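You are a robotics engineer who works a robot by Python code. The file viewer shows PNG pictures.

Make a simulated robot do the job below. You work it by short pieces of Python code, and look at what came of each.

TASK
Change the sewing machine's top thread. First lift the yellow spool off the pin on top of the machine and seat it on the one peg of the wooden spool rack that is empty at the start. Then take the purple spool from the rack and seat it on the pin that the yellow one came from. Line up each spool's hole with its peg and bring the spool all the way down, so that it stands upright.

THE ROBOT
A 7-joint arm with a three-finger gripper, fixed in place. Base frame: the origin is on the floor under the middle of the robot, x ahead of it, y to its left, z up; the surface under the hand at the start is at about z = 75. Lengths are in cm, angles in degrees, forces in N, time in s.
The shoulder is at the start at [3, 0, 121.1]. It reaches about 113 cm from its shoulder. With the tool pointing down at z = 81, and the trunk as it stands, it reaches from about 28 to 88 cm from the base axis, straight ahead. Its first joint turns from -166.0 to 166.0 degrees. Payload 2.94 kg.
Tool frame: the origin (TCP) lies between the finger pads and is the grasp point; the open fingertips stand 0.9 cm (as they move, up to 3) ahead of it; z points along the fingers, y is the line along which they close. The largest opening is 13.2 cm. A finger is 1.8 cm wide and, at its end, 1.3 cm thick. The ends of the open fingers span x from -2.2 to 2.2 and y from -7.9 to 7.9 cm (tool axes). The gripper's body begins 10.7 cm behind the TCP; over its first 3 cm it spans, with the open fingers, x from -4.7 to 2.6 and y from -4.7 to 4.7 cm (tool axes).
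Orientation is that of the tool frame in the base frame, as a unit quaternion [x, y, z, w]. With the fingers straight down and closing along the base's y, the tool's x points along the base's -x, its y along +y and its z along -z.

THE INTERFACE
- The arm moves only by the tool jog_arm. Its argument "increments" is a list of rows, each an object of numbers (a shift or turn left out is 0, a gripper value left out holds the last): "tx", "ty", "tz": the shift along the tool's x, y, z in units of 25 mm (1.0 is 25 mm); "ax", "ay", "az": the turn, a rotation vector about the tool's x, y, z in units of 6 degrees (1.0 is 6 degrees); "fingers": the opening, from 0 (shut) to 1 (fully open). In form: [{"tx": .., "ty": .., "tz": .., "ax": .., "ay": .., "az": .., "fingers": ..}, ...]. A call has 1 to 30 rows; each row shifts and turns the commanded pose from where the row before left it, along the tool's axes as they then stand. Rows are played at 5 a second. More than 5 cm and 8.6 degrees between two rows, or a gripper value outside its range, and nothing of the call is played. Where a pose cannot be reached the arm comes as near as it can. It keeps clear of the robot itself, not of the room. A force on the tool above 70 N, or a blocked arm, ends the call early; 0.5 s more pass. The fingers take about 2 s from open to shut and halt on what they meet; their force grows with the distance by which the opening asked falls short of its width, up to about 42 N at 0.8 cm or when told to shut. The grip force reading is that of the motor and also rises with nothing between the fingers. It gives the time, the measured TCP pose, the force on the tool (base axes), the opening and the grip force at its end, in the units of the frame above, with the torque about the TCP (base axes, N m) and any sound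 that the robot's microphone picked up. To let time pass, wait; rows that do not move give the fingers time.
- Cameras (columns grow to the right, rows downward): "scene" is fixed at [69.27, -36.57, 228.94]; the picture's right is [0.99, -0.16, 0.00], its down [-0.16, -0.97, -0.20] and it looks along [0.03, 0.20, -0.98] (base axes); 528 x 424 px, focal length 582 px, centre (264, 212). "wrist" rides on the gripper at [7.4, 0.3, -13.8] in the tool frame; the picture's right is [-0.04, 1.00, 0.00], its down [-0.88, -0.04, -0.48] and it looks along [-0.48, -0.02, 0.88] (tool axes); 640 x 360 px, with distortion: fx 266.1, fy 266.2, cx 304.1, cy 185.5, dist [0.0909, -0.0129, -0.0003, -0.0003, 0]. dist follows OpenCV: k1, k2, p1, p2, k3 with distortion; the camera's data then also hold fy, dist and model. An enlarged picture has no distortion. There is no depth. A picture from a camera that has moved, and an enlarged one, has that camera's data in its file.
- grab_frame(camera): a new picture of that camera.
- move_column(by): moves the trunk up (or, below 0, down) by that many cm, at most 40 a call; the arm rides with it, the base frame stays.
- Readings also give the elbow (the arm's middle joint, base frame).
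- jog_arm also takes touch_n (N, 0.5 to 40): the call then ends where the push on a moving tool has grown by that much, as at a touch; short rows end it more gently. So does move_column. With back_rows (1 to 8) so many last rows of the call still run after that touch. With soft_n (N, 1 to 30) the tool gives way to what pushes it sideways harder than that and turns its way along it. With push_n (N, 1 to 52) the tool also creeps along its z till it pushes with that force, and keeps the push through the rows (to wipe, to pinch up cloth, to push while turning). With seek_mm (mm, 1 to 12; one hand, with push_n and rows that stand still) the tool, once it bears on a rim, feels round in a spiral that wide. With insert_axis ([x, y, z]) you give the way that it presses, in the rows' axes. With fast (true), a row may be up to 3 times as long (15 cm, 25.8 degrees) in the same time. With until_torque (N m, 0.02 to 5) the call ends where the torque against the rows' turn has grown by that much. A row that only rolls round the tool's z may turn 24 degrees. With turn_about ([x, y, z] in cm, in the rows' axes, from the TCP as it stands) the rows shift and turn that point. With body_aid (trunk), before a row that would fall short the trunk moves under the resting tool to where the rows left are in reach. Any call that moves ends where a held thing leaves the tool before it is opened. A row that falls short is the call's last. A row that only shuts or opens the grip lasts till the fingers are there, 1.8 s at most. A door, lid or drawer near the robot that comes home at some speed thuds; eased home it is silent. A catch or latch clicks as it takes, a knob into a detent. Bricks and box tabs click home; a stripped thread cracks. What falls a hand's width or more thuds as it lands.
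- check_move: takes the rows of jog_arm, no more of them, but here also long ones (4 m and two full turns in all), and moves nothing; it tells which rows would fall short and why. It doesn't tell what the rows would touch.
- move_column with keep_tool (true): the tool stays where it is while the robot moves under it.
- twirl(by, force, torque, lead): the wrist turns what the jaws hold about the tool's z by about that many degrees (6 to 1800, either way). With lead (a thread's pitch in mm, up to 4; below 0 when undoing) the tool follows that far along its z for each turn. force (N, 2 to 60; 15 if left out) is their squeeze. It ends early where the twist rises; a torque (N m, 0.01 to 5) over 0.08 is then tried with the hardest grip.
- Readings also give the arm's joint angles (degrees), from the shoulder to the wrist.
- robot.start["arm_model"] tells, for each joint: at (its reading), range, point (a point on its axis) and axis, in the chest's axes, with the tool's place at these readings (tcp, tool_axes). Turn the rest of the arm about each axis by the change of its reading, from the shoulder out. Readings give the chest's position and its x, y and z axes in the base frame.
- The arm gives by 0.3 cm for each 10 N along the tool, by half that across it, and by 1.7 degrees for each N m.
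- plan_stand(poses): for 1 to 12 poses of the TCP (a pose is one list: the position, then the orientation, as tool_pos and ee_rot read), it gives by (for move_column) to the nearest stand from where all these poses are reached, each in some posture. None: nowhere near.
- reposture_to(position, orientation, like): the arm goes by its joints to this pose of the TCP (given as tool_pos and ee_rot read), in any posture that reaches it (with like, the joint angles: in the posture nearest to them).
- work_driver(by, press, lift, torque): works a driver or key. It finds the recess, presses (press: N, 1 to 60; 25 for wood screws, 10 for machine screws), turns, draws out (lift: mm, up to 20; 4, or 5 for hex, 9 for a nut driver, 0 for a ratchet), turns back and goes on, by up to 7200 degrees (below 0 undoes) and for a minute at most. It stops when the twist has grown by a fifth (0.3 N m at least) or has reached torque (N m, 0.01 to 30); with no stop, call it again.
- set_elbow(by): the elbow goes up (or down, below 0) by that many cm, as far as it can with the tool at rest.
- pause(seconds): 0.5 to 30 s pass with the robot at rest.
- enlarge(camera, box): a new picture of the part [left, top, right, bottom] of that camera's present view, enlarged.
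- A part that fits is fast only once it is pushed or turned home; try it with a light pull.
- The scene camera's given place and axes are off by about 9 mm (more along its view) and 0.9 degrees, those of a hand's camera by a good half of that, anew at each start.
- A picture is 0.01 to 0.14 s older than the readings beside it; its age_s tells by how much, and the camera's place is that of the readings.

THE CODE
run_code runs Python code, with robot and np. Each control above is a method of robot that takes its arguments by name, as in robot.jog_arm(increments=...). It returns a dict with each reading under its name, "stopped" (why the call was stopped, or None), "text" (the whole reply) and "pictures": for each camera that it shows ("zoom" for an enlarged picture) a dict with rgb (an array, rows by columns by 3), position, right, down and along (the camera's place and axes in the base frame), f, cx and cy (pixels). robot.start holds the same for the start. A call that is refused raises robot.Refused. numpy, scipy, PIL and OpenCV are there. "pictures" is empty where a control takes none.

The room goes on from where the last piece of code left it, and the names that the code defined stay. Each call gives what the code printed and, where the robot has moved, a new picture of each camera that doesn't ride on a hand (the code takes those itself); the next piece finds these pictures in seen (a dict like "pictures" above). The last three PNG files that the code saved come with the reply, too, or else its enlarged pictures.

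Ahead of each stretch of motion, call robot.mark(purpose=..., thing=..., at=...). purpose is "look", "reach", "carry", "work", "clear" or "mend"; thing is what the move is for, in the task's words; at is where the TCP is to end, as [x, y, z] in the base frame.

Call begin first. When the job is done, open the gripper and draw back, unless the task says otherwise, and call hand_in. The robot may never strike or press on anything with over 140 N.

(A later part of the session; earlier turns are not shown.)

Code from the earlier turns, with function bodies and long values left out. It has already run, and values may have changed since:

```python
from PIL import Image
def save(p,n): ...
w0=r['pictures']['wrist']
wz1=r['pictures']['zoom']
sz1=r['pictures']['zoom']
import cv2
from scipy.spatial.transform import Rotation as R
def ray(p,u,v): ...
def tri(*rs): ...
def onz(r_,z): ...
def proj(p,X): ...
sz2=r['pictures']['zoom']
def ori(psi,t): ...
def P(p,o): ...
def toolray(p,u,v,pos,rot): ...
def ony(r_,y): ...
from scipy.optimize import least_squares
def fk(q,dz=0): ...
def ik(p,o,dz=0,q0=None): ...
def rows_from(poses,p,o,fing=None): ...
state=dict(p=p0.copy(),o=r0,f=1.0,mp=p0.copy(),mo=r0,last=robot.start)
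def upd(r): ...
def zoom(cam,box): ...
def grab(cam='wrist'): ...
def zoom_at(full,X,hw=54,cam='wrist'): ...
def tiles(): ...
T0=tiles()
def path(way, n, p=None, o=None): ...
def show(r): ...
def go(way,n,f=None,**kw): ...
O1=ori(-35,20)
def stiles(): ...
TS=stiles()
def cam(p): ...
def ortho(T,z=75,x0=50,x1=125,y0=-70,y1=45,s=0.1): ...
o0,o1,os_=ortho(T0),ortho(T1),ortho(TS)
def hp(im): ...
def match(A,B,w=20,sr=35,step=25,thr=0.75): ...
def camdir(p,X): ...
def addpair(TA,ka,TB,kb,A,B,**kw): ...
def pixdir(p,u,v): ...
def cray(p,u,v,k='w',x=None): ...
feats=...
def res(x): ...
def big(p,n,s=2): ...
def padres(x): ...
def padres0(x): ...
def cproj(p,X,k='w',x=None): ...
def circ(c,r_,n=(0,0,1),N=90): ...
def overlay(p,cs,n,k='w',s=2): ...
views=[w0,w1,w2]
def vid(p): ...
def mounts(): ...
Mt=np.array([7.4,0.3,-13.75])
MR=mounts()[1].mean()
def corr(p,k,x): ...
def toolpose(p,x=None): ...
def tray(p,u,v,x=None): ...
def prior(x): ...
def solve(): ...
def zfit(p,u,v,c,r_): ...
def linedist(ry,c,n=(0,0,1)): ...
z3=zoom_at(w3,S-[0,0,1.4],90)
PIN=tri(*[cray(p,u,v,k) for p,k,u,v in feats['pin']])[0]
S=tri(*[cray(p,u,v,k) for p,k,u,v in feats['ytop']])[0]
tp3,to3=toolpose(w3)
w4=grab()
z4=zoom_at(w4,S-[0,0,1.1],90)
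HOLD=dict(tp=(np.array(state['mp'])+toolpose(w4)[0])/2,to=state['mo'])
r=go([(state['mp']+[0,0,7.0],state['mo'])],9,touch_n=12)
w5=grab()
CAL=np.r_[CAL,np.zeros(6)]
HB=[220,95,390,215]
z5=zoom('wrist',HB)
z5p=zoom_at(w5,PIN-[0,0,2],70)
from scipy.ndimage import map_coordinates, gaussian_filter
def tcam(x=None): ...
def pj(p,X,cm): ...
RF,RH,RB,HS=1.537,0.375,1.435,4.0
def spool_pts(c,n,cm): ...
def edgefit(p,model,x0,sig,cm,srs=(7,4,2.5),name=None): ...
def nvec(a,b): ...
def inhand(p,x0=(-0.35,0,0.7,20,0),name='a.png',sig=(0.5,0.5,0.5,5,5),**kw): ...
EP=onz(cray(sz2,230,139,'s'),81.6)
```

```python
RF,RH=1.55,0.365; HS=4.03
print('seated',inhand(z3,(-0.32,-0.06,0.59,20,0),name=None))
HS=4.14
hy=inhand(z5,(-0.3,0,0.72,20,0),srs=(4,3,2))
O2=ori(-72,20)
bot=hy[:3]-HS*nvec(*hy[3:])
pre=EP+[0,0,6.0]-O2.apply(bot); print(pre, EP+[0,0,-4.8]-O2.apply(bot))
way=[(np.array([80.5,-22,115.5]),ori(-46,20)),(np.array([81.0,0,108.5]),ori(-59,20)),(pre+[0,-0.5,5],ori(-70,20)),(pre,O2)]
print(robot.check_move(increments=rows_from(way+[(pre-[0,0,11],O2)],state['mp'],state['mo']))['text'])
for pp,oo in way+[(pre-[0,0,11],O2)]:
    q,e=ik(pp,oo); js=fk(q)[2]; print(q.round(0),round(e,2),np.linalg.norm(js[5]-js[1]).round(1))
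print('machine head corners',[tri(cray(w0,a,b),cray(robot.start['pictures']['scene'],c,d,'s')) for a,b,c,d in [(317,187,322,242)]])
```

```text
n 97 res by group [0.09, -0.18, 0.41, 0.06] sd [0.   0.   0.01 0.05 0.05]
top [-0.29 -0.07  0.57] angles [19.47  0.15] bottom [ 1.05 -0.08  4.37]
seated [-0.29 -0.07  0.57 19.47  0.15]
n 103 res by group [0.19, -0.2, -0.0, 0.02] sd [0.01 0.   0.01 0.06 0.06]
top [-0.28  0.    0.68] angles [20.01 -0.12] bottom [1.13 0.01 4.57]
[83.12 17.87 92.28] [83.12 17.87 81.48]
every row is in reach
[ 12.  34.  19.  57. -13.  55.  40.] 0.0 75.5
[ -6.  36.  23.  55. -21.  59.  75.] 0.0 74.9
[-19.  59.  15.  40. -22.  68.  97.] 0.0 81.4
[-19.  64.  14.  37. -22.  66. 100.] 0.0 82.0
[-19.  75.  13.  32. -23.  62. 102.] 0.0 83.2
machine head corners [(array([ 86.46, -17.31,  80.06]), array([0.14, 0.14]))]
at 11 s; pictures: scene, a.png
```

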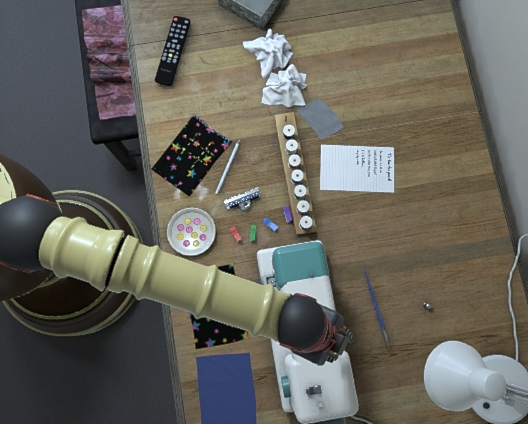

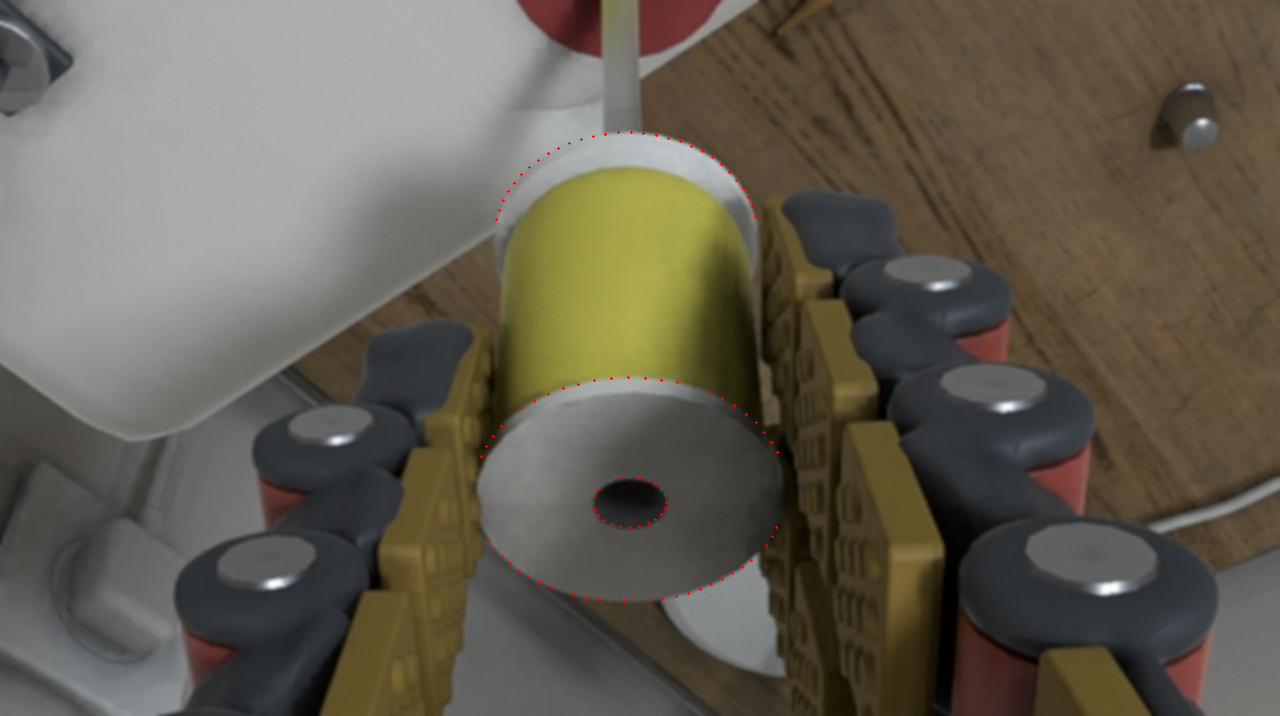

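```python
robot.mark(purpose='carry',thing='yellow spool',at=[83.1,17.9,81.5])
poses=path(way,27); print(max(np.linalg.norm(poses[i+1][0]-poses[i][0]) for i in range(26)))
r=go(way,27)
def view():
    w=grab(); views.append(w); global CAL; CAL=np.r_[CAL,np.zeros(6)]; return w
w6=view(); save(w6,'a.png'); T6=tiles()
z6=zoom_at(w6,EP-[0,1,2],60); big(z6,'b.png')
s6=zoom('scene',[255,85,325,145]); big(s6,'c.png')
```

```text
3.6829129271143954
stopped None pos [83.12, 17.84, 92.11] F [0.2, 0.3, 0.1] Tq [0.01, 0.03, -0.01] gap 3.01 31.5 q [-19.0, 60.4, 17.0, 39.5, -22.5, 64.9, 101.0] t 17.9
err [-0.   -0.03 -0.17] [-0.28 -0.02 -0.07]
at 18 s; pictures: scene, a.png, b.png, c.png
```

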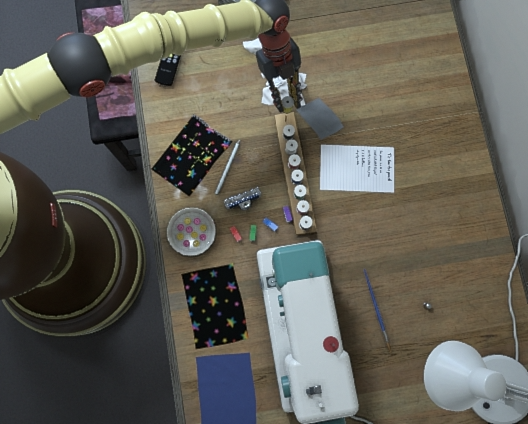

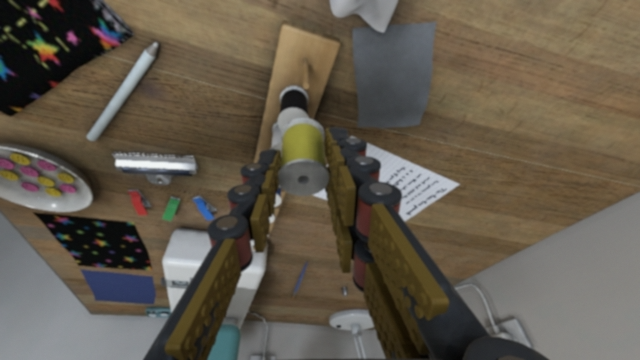

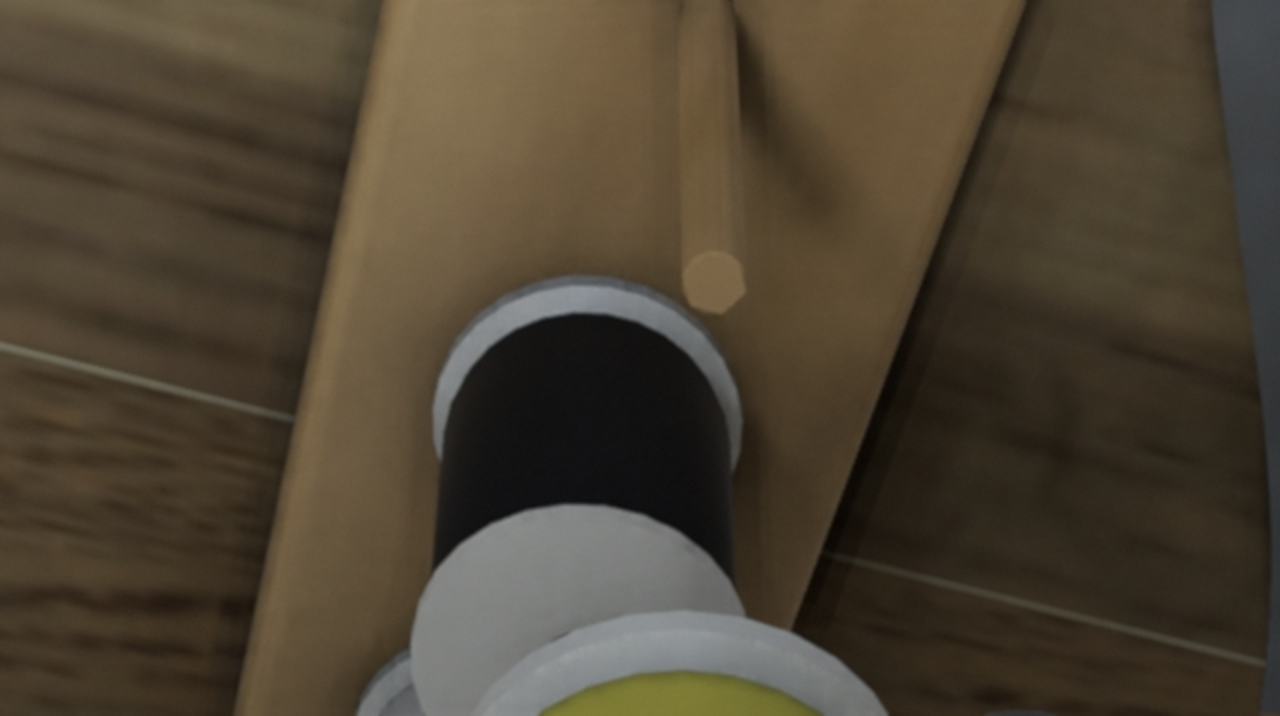

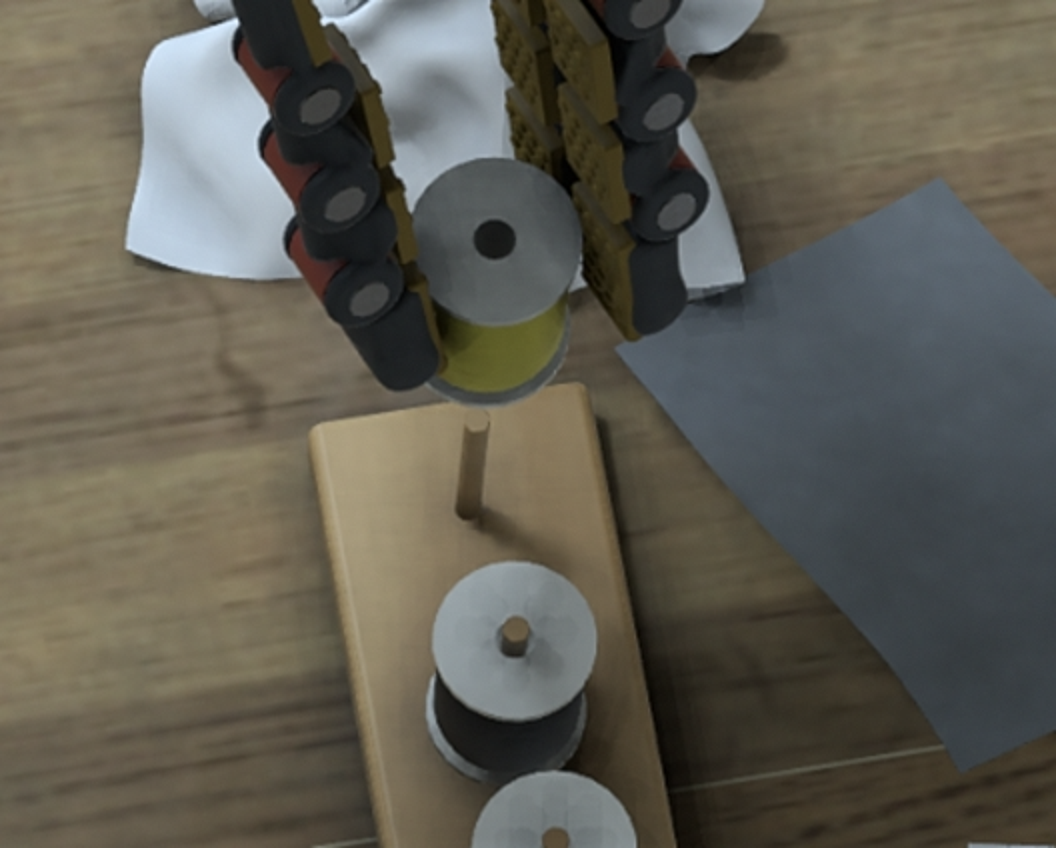

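```python
o6=ortho(T6)
addpair(T6,'w',TS,'s',o6,os_,thr=0.7,step=25); addpair(T6,'w',T0,'w',o6,o0,thr=0.7,step=25)
z6h=zoom('wrist',HB); hy=inhand(z6h,hy,srs=(4,3,2),name=None)
uvh=pj(z6h,hy[:3],tcam())
feats['epeg']=[(z6,'w',714.5/2,282.5/2),(sz2,'s',230,139)]
feats['held6']=[(z6h,'w',*uvh),(s6,'s',494.5/2,239/2)]
CAL=solve()
def F(n): return tri(*[cray(p,u,v,k) for p,k,u,v in feats[n]])
for n in feats: print(n,F(n))
tp,to=toolpose(w6); print(tp,'held in tool',to.inv().apply(F('held6')[0]-tp))
hy=inhand(z6h,hy,srs=(4,3,2),name=None)
EP=F('epeg')[0]; bot=hy[:3]-HS*nvec(*hy[3:]); print('bottom world',tp+to.apply(bot),'axis',to.apply(nvec(*hy[3:]))*57.3,'peg',EP)
overlay(z6,[circ(EP,0.25,N=16),circ(EP-[0,0,4.8],0.25,N=16)],'b.png')
```

```text
233 [1.   0.89]
178 [ 0.43 -0.46]
n 102 res by group [0.02, -0.05, 0.55, 0.01] sd [0.   0.   0.01 0.05 0.06]
top [-0.29  0.    0.7 ] angles [20.05 -0.14] bottom [1.13 0.01 4.59]
[-0.04  0.28  0.48  0.24  0.41 -0.56 -0.86  0.07  0.53 -0.17  0.06  0.56
 75.04  0.86  1.3   0.12  2.74  0.32 -0.39 -2.32 -1.98] 
sd [0.02 0.06 0.12 0.06 0.08 0.07 0.15 0.12 0.19 0.04 0.06 0.07 0.13] 
 [[-0.01 -0.05  0.07 -0.06 -0.    0.13]
 [ 0.11  0.06 -0.02 -0.03 -0.05 -0.04]
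 [-0.1  -0.07 -0.01  0.03 -0.01 -0.01]
 [ 0.04  0.04  0.03  0.01 -0.01  0.02]
 [ 0.01  0.03  0.01  0.03 -0.05  0.04]
 [-0.02  0.02  0.07  0.   -0.04  0.03]
 [-0.08 -0.04  0.03 -0.01 -0.03 -0.11]] med 0.16079837319700196
pin (array([ 81.53, -42.03, 108.42]), array([0.02, 0.  , 0.01, 0.01, 0.  ]))
ytop (array([ 81.57, -42.02, 107.53]), array([0.05, 0.01, 0.01, 0.03, 0.01]))
ppeg (array([ 83.53, -11.79,  81.03]), array([0.08, 0.08]))
gpeg (array([83.49, -3.44, 81.16]), array([0.09, 0.09]))
epeg (array([83.54, 17.58, 81.14]), array([0.02, 0.02]))
held6 (array([83.36, 17.08, 91.41]), array([0.03, 0.03]))
[83.12 17.75 92.19] held in tool [-0.4   0.03  0.98]
n 102 res by group [0.03, -0.05, 0.55, -0.0] sd [0.   0.   0.01 0.05 0.06]
top [-0.34 -0.    0.89] angles [20.  -0.1] bottom [1.07 0.01 4.78]
bottom world [83.31 17.13 87.34] axis [-0.04  0.32 57.3 ] peg [83.54 17.58 81.14]
at 18 s; pictures: b.png
```

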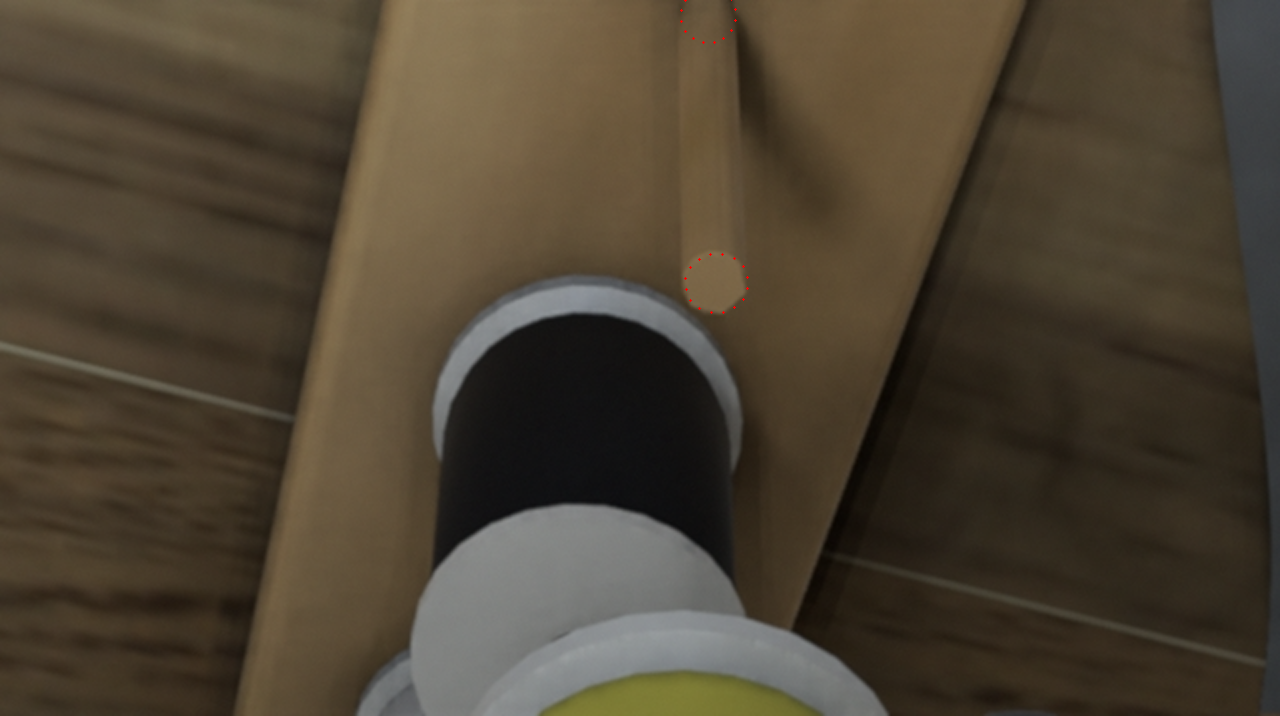

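```python
H6=F('held6')[0]
delta=np.array([EP[0]-H6[0]+0.01,EP[1]-H6[1]+0.02,EP[2]+0.7+HS-H6[2]]); print(delta)
def rel(delta,n,f=None,dR=None,base=None,**kw):
    o=state['mo'] if base is None else base
    poses=path([(np.array(delta,float),o if dR is None else dR*o)],n,p=np.zeros(3),o=o)
    r=robot.jog_arm(increments=rows_from(poses,np.zeros(3),o,f),**kw); p_=state['mp'].copy(); upd(r); show(r); print('moved',state['mp']-p_); return r
r=rel(delta,6,base=to)
w7=view(); T7=tiles(); z7=zoom('wrist',[220,75,390,205]); big(z7,'b.png')
s7=zoom('scene',[255,85,325,145]); big(s7,'c.png')
```

```text
[ 0.19  0.52 -5.43]
stopped None pos [83.34, 18.32, 86.68] F [-0.4, -0.4, 0.1] Tq [0.01, 0.01, -0.02] gap 3.01 31.3 q [-19.3, 66.1, 16.6, 36.3, -22.9, 63.1, 102.2] t 19.4
moved [ 0.22  0.48 -5.43]
at 19 s; pictures: scene, b.png, c.png
```

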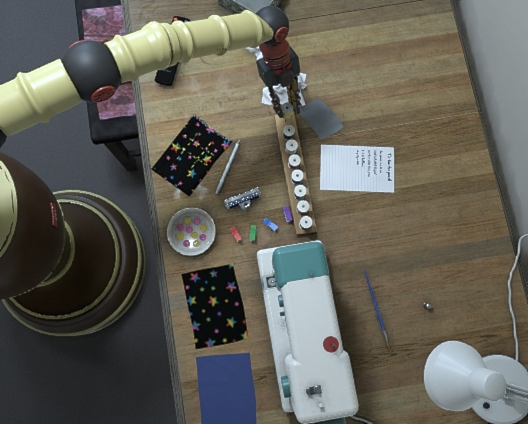

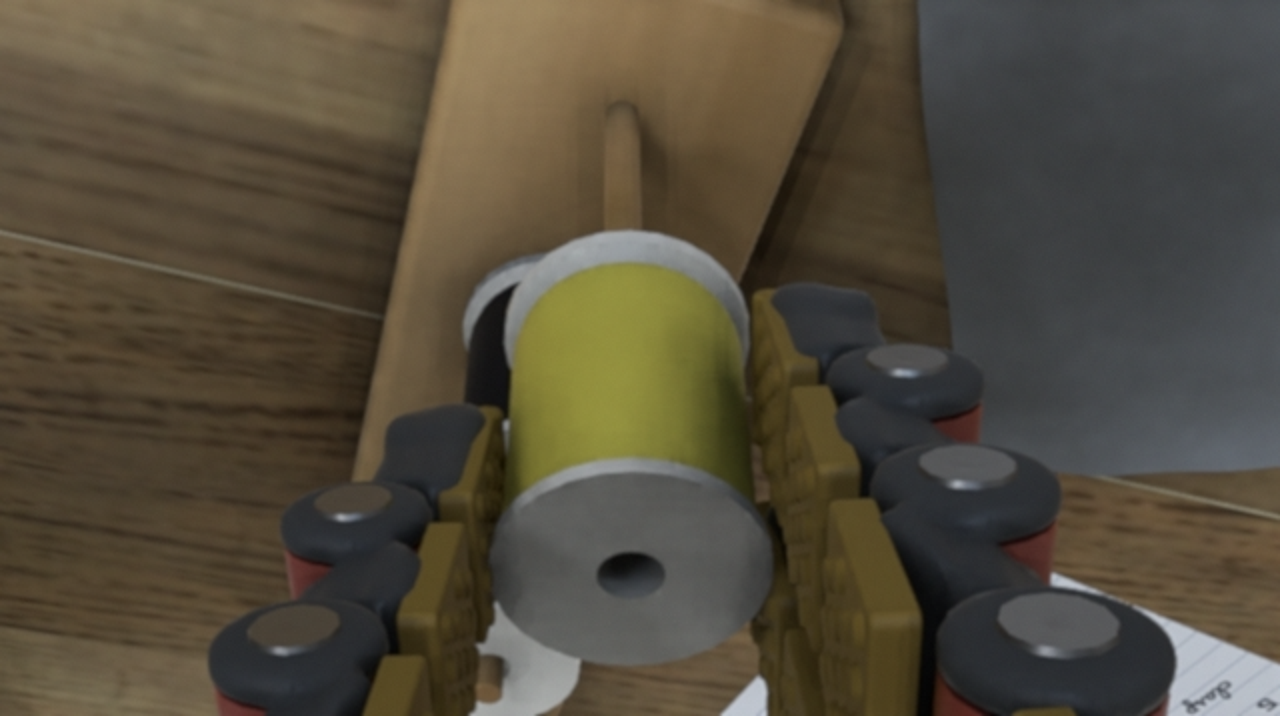

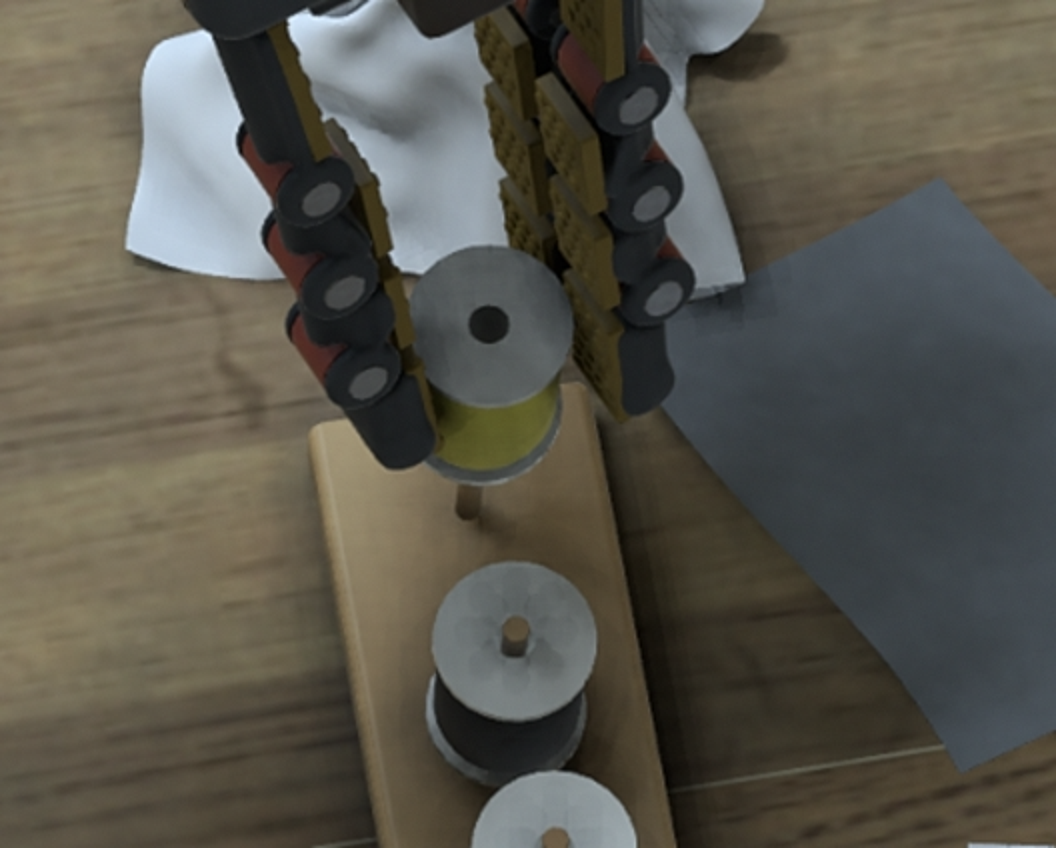

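```python
o7=ortho(T7)
addpair(T7,'w',TS,'s',o7,os_,thr=0.7,step=25); addpair(T7,'w',T6,'w',o7,o6,thr=0.8,step=25)
z7h=zoom('wrist',HB); hy=inhand(z7h,hy,srs=(4,3,2),name=None)
feats['held7']=[(z7h,'w',*pj(z7h,hy[:3],tcam())),(s7,'s',489/2,324/2)]
CAL=solve()
for n in ('epeg','held6','held7','pin','ppeg'): print(n,F(n))
tp,to=toolpose(w7); hy=inhand(z7h,hy,srs=(4,3,2),name=None); EP=F('epeg')[0]; bot=hy[:3]-HS*nvec(*hy[3:]); print('top',tp+to.apply(hy[:3]),'bottom world',tp+to.apply(bot),'axis',to.apply(nvec(*hy[3:]))*57.3,'peg',EP)
print('peg lateral in wrist',linedist(cray(z7,622.5/2,200/2),EP), 'base z',zfit(z7,622/2,101/2,EP,0.25))
overlay(z7,[circ(EP,0.25,N=16),circ(EP-[0,0,4.8],0.25,N=16),circ(tp+to.apply(bot),0.37,N=20)],'b.png')
```

```text
191 [1.   0.88]
325 [ 0.17 -0.09]
n 107 res by group [0.18, -0.18, -0.1, -0.01] sd [0.   0.   0.01 0.05 0.06]
top [-0.33  0.    0.86] angles [19.99  0.02] bottom [1.09 0.   4.75]
[-0.03  0.28  0.48  0.24  0.4  -0.57 -0.9   0.04  0.56 -0.18  0.07  0.55
 75.02  0.86  1.3   0.11  2.74  0.32 -0.39 -2.32 -1.98] 
sd [0.02 0.06 0.12 0.05 0.07 0.06 0.13 0.11 0.18 0.04 0.05 0.06 0.12] 
 [[-0.01 -0.06  0.05 -0.06 -0.    0.12]
 [ 0.11  0.06 -0.02 -0.02 -0.06 -0.04]
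 [-0.1  -0.07 -0.01  0.04 -0.01 -0.  ]
 [ 0.04  0.05  0.02  0.02 -0.01  0.02]
 [ 0.01  0.03  0.01  0.03 -0.05  0.04]
 [-0.02  0.02  0.07  0.   -0.04  0.03]
 [-0.09 -0.05  0.02  0.   -0.05 -0.1 ]
 [ 0.02  0.01  0.09 -0.06  0.   -0.04]] med 0.17166692400945038
epeg (array([83.54, 17.57, 81.13]), array([0.02, 0.02]))
held6 (array([83.36, 17.07, 91.4 ]), array([0.03, 0.03]))
held7 (array([83.58, 17.63, 85.85]), array([0.03, 0.03]))
pin (array([ 81.53, -42.02, 108.42]), array([0.01, 0.  , 0.01, 0.01, 0.  ]))
ppeg (array([ 83.53, -11.79,  81.02]), array([0.08, 0.08]))
n 107 res by group [0.19, -0.18, -0.1, -0.01] sd [0.   0.   0.01 0.05 0.06]
top [-0.33  0.    0.87] angles [20.    0.04] bottom [ 1.08 -0.    4.76]
top [83.53 17.72 85.94] bottom world [83.52 17.69 81.8 ] axis [ 0.08  0.43 57.3 ] peg [83.54 17.57 81.13]
peg lateral in wrist 0.012183997087700467 base z [75.5  76.37]
at 19 s; pictures: b.png
```

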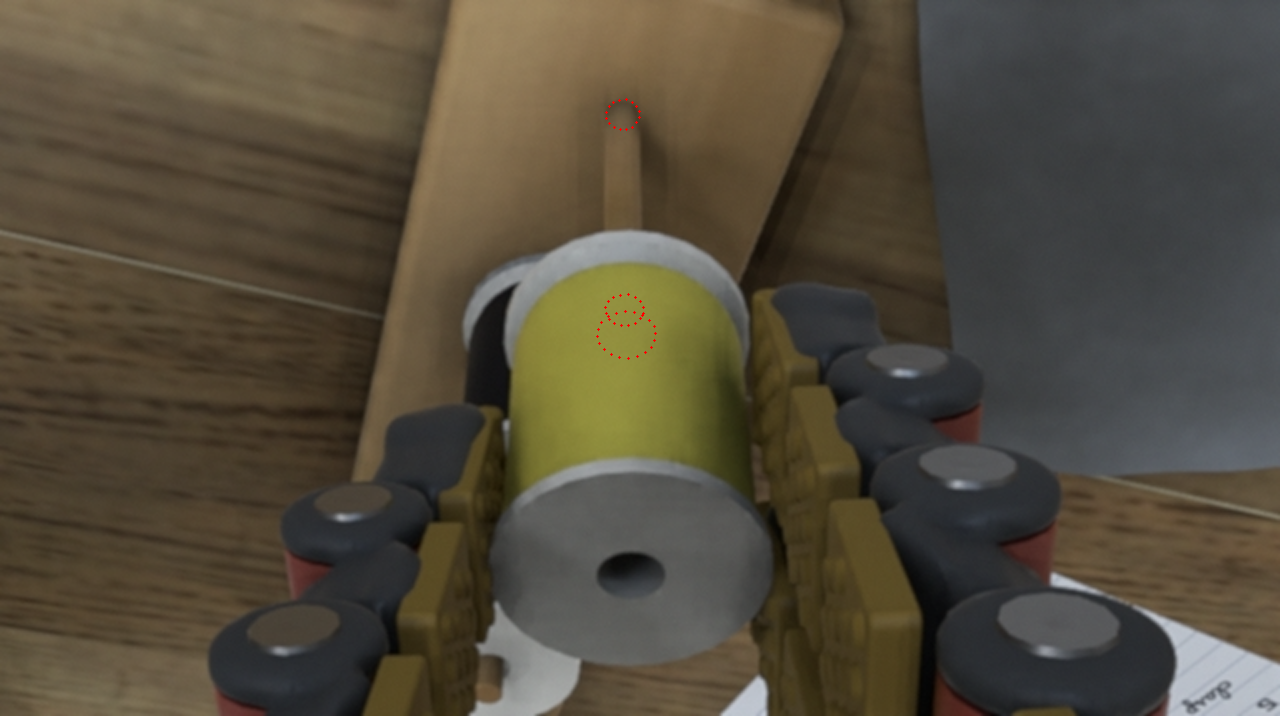

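```python
def lower(steps,first=(0,0),base=None,**kw):
    o=state['mo'] if base is None else base
    p=np.zeros(3); poses=[]
    for i,s in enumerate(steps):
        p=p+[0,0,-s]
        if i==0: p=p+[first[0],first[1],0]
        poses.append((p.copy(),o))
    p_=state['mp'].copy(); r=robot.jog_arm(increments=rows_from(poses,np.zeros(3),o),**kw); upd(r); show(r); print('moved',state['mp']-p_,'of',sum(steps)); return r
r=lower([0.25]*5+[0.35]+[0.45]*6+[0.3,0.2]+[0.12]*8,first=(-0.02,-0.05),base=to,touch_n=4)
print(r['text'])
w8=view(); z8=zoom('wrist',[220,75,390,205]); big(z8,'b.png'); s8=zoom('scene',[255,85,325,145]); big(s8,'c.png')
```

```text
stopped stopped in row 22: the force on the tool changed by as much as was asked; the commanded pose now lies on the row's line, as far along as the tool got pos [83.31, 18.25, 81.25] F [0.6, -0.9, 0.7] Tq [-0.01, -0.01, 0.01] gap 3.01 32.0 q [-19.3, 71.8, 15.9, 33.2, -23.3, 61.3, 103.1] t 24.4
moved [-0.03 -0.07 -5.43] of 5.76
time_s: 24.4
tool_pos: [83.31, 18.25, 81.25]
ee_rot: [0.579, 0.796, -0.105, 0.143]
ft_force: [0.6, -0.9, 0.7]
torque: [-0.01, -0.01, 0.01]
finger_gap: 3.01
finger_force: 32.0
joint angles: [-19.3, 71.8, 15.9, 33.2, -23.3, 61.3, 103.1]
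elbow: [44.28, 14.31, 124.89]
joints allow a turn about the tool's z of: [70.0, -270.0]
trunk travel left (down, up): [-27.5, 26.5]
chest position: [0.85, 0.43, 121.0]
chest axes: [[1.0, -0.0001, -0.0069], [0.0, 1.0, -0.003], [0.0069, 0.003, 1.0]]
stopped in row 22: the force on the tool changed by as much as was asked; the commanded pose now lies on the row's line, as far along as the tool got
at 24 s; pictures: scene, b.png, c.png
```

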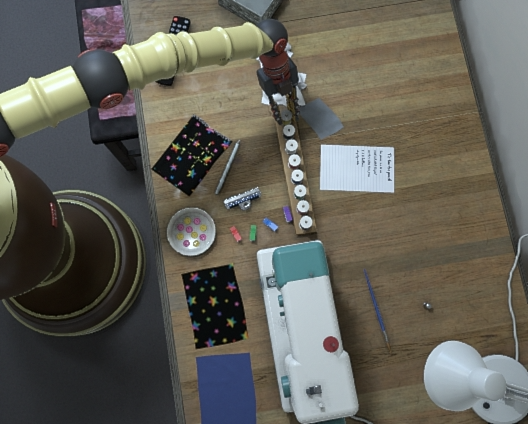

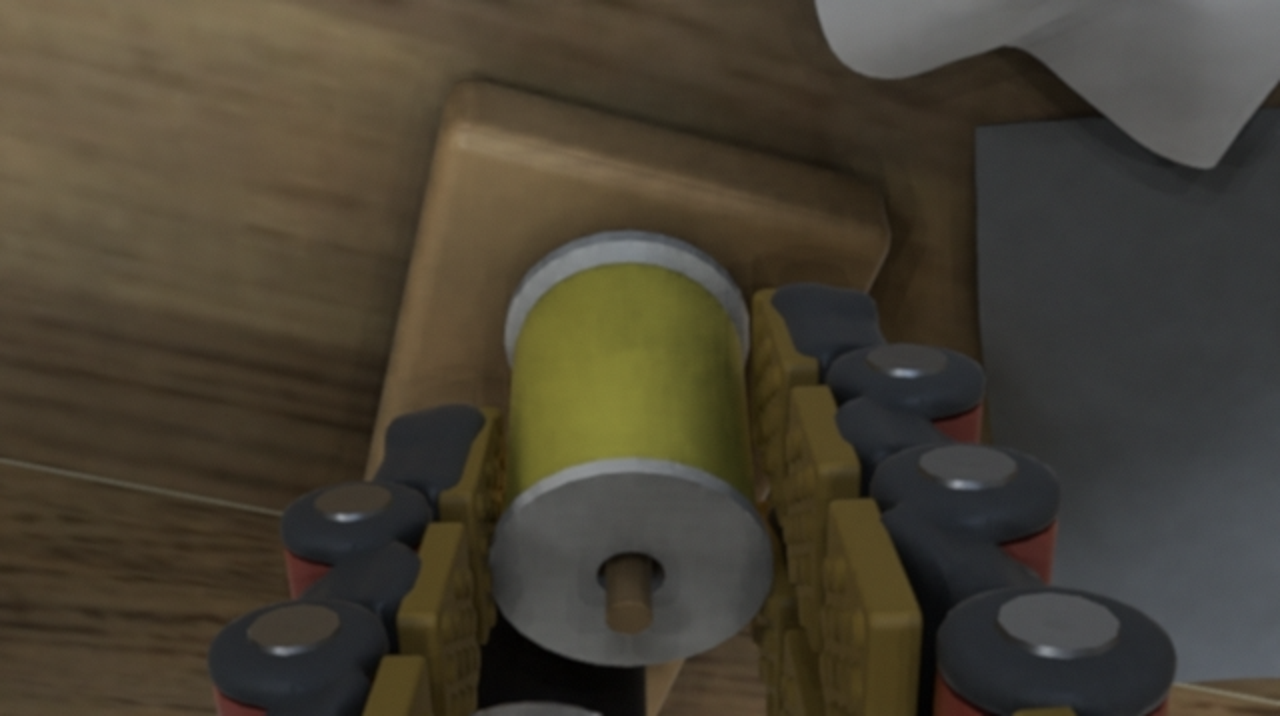

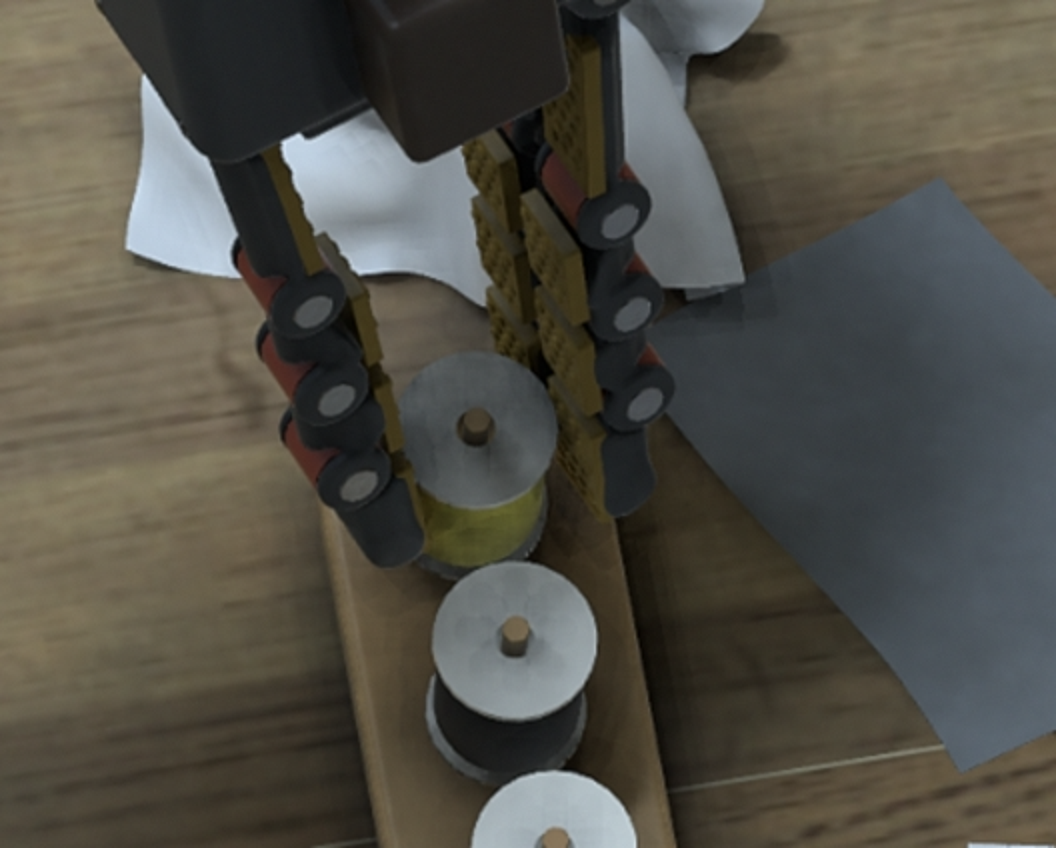

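```python
O3=ori(-95,20)
SP=onz(cray(sz1,255.5,307.5,'s'),80.5); print(SP, F('ppeg')[0])
gp=SP-O3.apply([-0.35,0,0.85]); prep=gp-6.0*O3.apply([0,0,1]); print(gp,prep)
cur=state['mp']; o=state['mo']
way=[(cur+[-0.2,0.7,4.2],o),(np.array([83.2,14,88.3]),ori(-76,20)),(np.array([83.5,-3,88.5]),ori(-91,20)),(prep,O3)]
print(robot.check_move(increments=rows_from(way+[(gp,O3)],cur,o))['text'])
robot.mark(purpose='clear',thing='yellow spool',at=(cur+[-0.2,0.7,4.2]).round(1).tolist())
r=robot.jog_arm(increments=[dict(fingers=0.35)]); upd(r); show(r)
if r['finger_gap']>4.2:
    robot.mark(purpose='reach',thing='purple spool',at=gp.round(1).tolist())
    r=go(way,20)
    w9=view(); T9=tiles(); save(w9,'a.png'); z9=zoom_at(w9,SP-[0,0,0.5],70); big(z9,'b.png'); s9=zoom('scene',[275,185,345,245]); big(s9,'c.png')
```

```text
[ 83.53 -11.82  80.5 ] [ 83.53 -11.79  81.02]
[ 83.59 -11.2   81.18] [83.77 -9.16 86.82]
every row is in reach
stopped None pos [83.33, 18.29, 81.23] F [0.6, 0.3, -0.9] Tq [0.01, 0.0, 0.01] gap 4.56 0.3 q [-19.3, 72.0, 15.8, 33.0, -23.3, 61.4, 103.0] t 25.1
stopped None pos [83.88, -9.19, 86.78] F [0.3, -0.8, 0.8] Tq [-0.03, 0.0, -0.01] gap 4.56 0.1 q [0.2, 64.3, 17.6, 38.3, -22.2, 62.6, 105.6] t 30.0
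err [ 0.11 -0.03 -0.04] [ 0.34 -0.3   0.11]
at 30 s; pictures: scene, a.png, b.png, c.png
```

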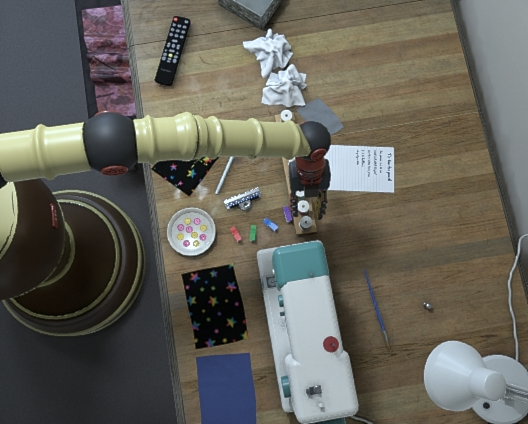

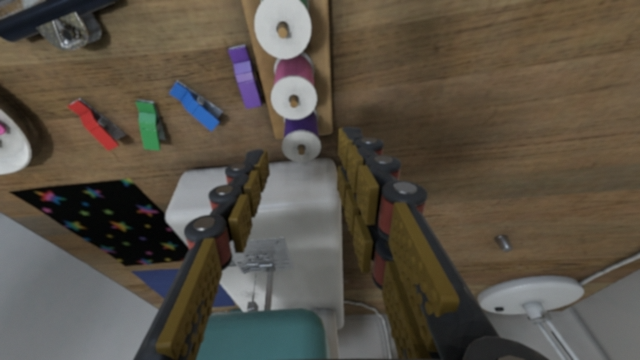

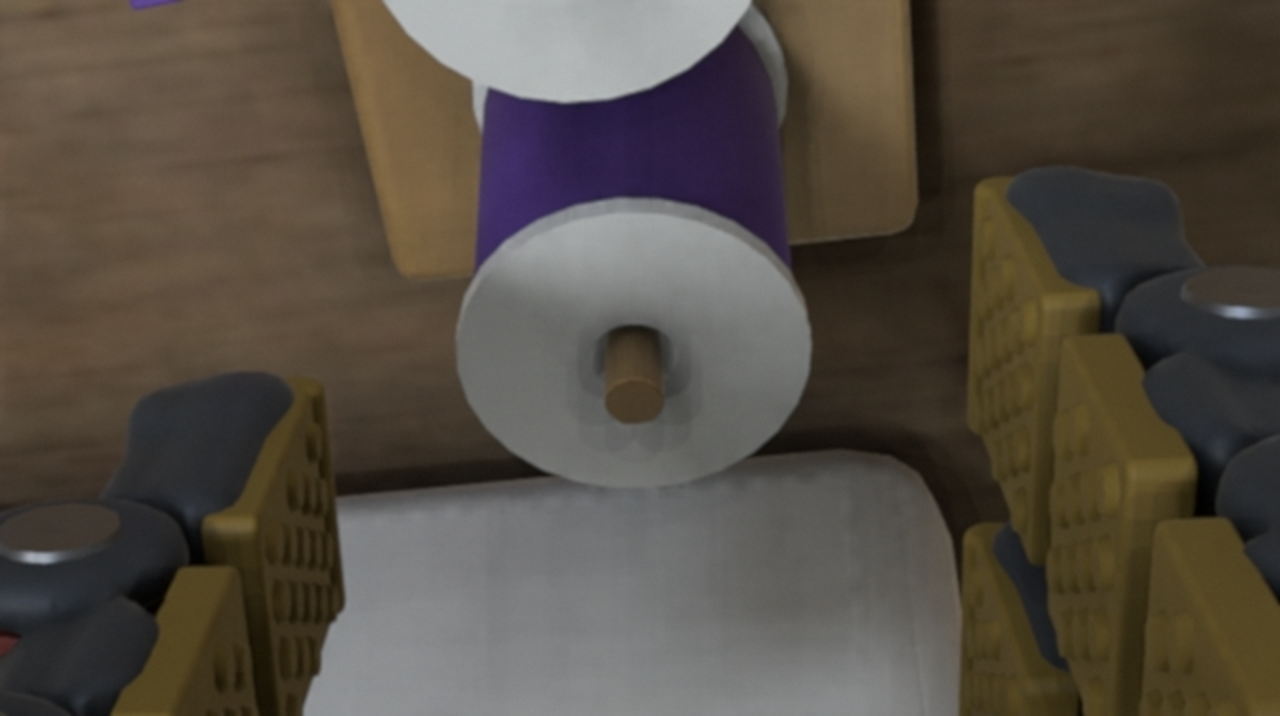

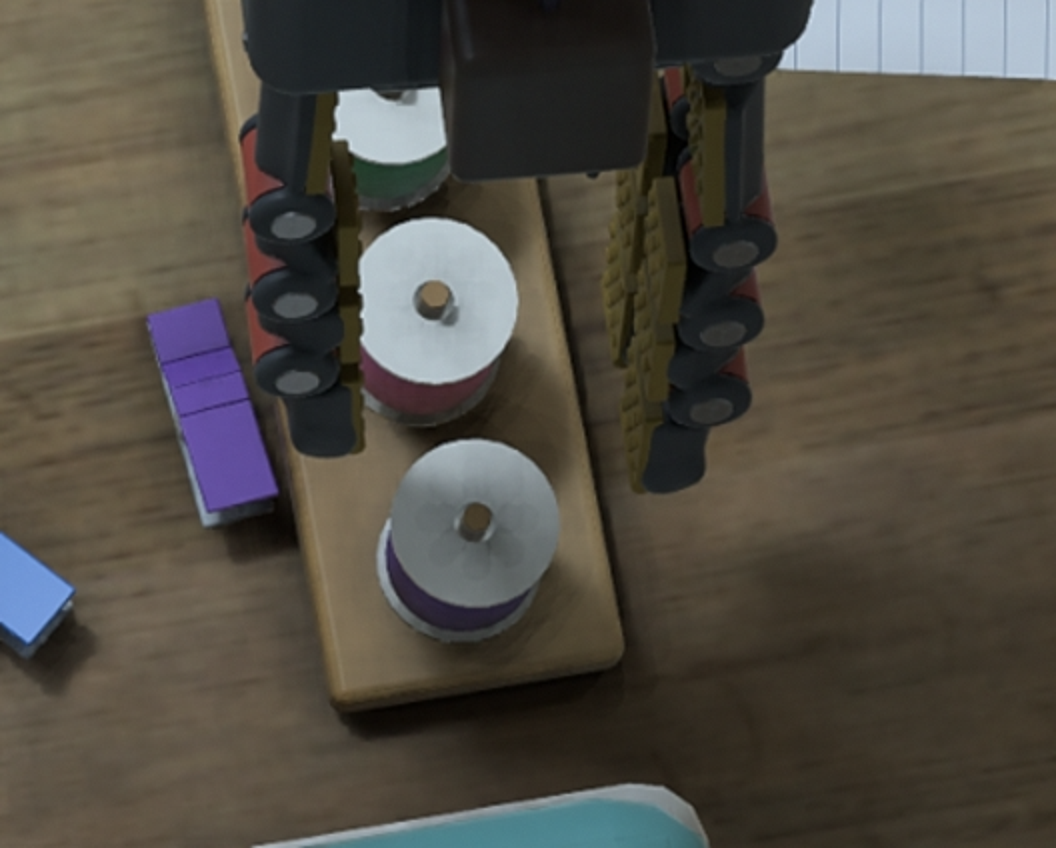

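```python
o9=ortho(T9)
addpair(T9,'w',TS,'s',o9,os_,thr=0.7,step=20); addpair(T9,'w',T0,'w',o9,o0,thr=0.7,step=20)
feats['ppeg']+= [(z9,'w',635/2,401/2),(s9,'s',476.5/2,517.5/2)]
feats['ppeg'].pop(1)
feats['ptop']=[(z9,'w',634/2,352/2),(s9,'s',474.5/2,521.5/2),(wz1,'w',103,195)]
CAL=solve()
for n in ('epeg','pin','ytop','ppeg','ptop'): print(n,F(n))
tp,to=toolpose(w9); SP=F('ptop')[0]
cm=corr(z9,'w',CAL)
def topmodel(y,cm=cm):
    Pp,Tt,g=spool_pts(y[:3],np.array([0,0,1.]),cm); m=g<2; return Pp[m],Tt[m],g[m]
xs=edgefit(z9,topmodel,SP,np.array([.3,.3,.3]),cm,name='a.png'); print(xs, tp)
```

```text
155 [0.91 0.76]
176 [-0.04 -0.63]
[-0.04  0.28  0.51  0.24  0.41 -0.58 -0.92  0.05  0.59 -0.18  0.09  0.54
 75.01  0.86  1.3   0.11  2.74  0.32 -0.39 -2.32 -1.97] 
sd [0.02 0.06 0.11 0.05 0.07 0.06 0.13 0.11 0.18 0.04 0.05 0.06 0.11] 
 [[-0.01 -0.07  0.05 -0.06 -0.01  0.12]
 [ 0.11  0.06 -0.03 -0.03 -0.07 -0.04]
 [-0.1  -0.07 -0.02  0.03 -0.02 -0.01]
 [ 0.04  0.05  0.03  0.01 -0.02  0.02]
 [ 0.01  0.03  0.01  0.03 -0.05  0.04]
 [-0.02  0.02  0.07  0.   -0.04  0.03]
 [-0.07 -0.04  0.02 -0.   -0.05 -0.11]
 [ 0.03  0.01  0.09 -0.06 -0.   -0.04]
 [-0.04 -0.02  0.01 -0.06 -0.04 -0.03]
 [-0.07 -0.02  0.06  0.02  0.03  0.01]] med 0.16867380651302
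epeg (array([83.56, 17.55, 81.11]), array([0.02, 0.02]))
pin (array([ 81.54, -42.03, 108.41]), array([0.02, 0.  , 0.01, 0.01, 0.  ]))
ytop (array([ 81.58, -42.03, 107.52]), array([0.05, 0.02, 0.02, 0.03, 0.01]))
ppeg (array([ 83.52, -11.79,  81.14]), array([0.05, 0.01, 0.04]))
ptop (array([ 83.54, -11.75,  80.55]), array([0.02, 0.04, 0.03]))
n 55 res by group [0.05, -0.09] sd [0.   0.01 0.01]
[ 83.52 -11.7   80.65] [83.87 -9.13 86.73]
at 30 s; pictures: a.png
```

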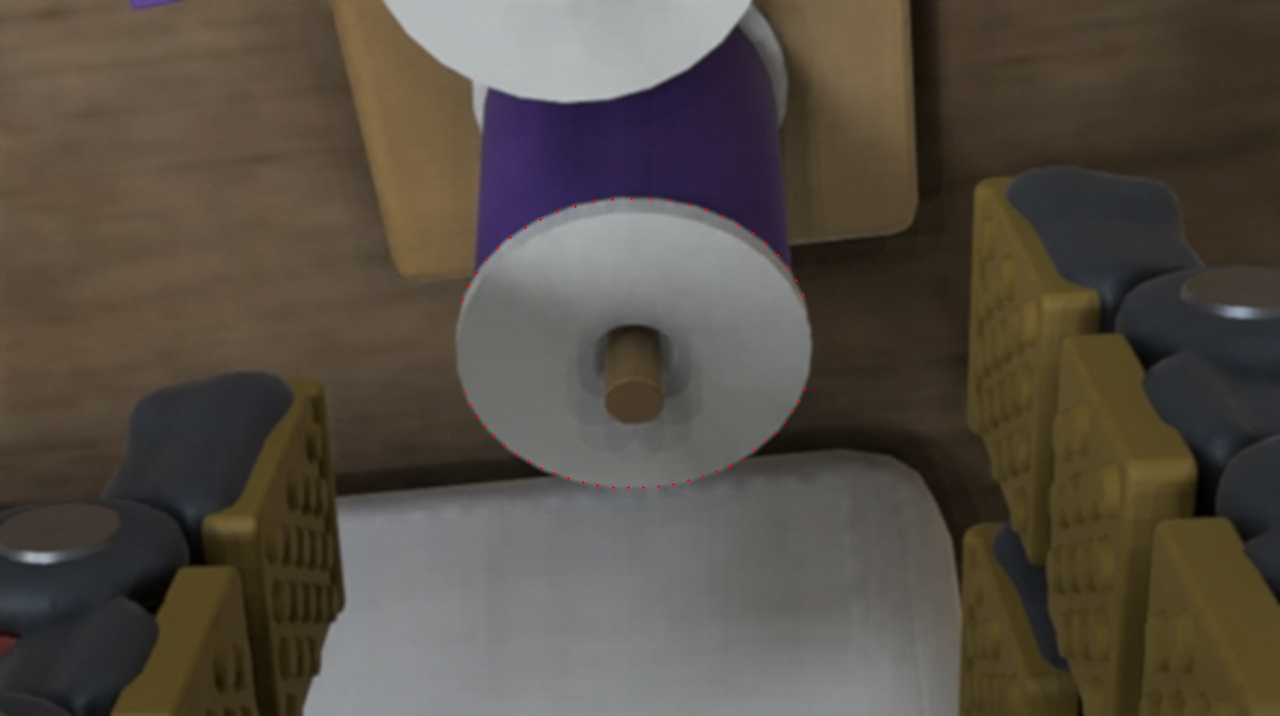

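```python
state['mp'],state['mo']=tp,to
gp=xs-O3.apply([-0.33,0,0.87]); print(gp)
robot.mark(purpose='reach',thing='purple spool',at=gp.round(1).tolist())
r=go([(gp,O3)],7)
w10=view(); z10=zoom('wrist',HB); cm=tcam()
def topm(y):
    Pp,Tt,g=spool_pts(y[:3],nvec(20,0),cm); m=g<2; return Pp[m],Tt[m],g[m]
x10=edgefit(z10,topm,np.array([-0.33,0,0.87]),np.array([.4,.4,.4]),cm,srs=(9,5,3,2),name='a.png'); print(x10)
s10=zoom('scene',[275,185,345,245]); big(s10,'c.png')
```

```text
[ 83.57 -11.1   81.35]
stopped None pos [83.52, -11.04, 81.43] F [0.0, 0.1, -0.1] Tq [0.01, 0.03, 0.0] gap 4.56 0.1 q [1.4, 69.8, 17.3, 35.4, -23.3, 60.6, 105.6] t 31.8
err [-0.05  0.06  0.08] [-0.21  0.14  0.12]
n 48 res by group [-0.0, 0.0] sd [0.01 0.   0.01]
[-0.28 -0.01  0.89]
at 32 s; pictures: scene, a.png, c.png
```

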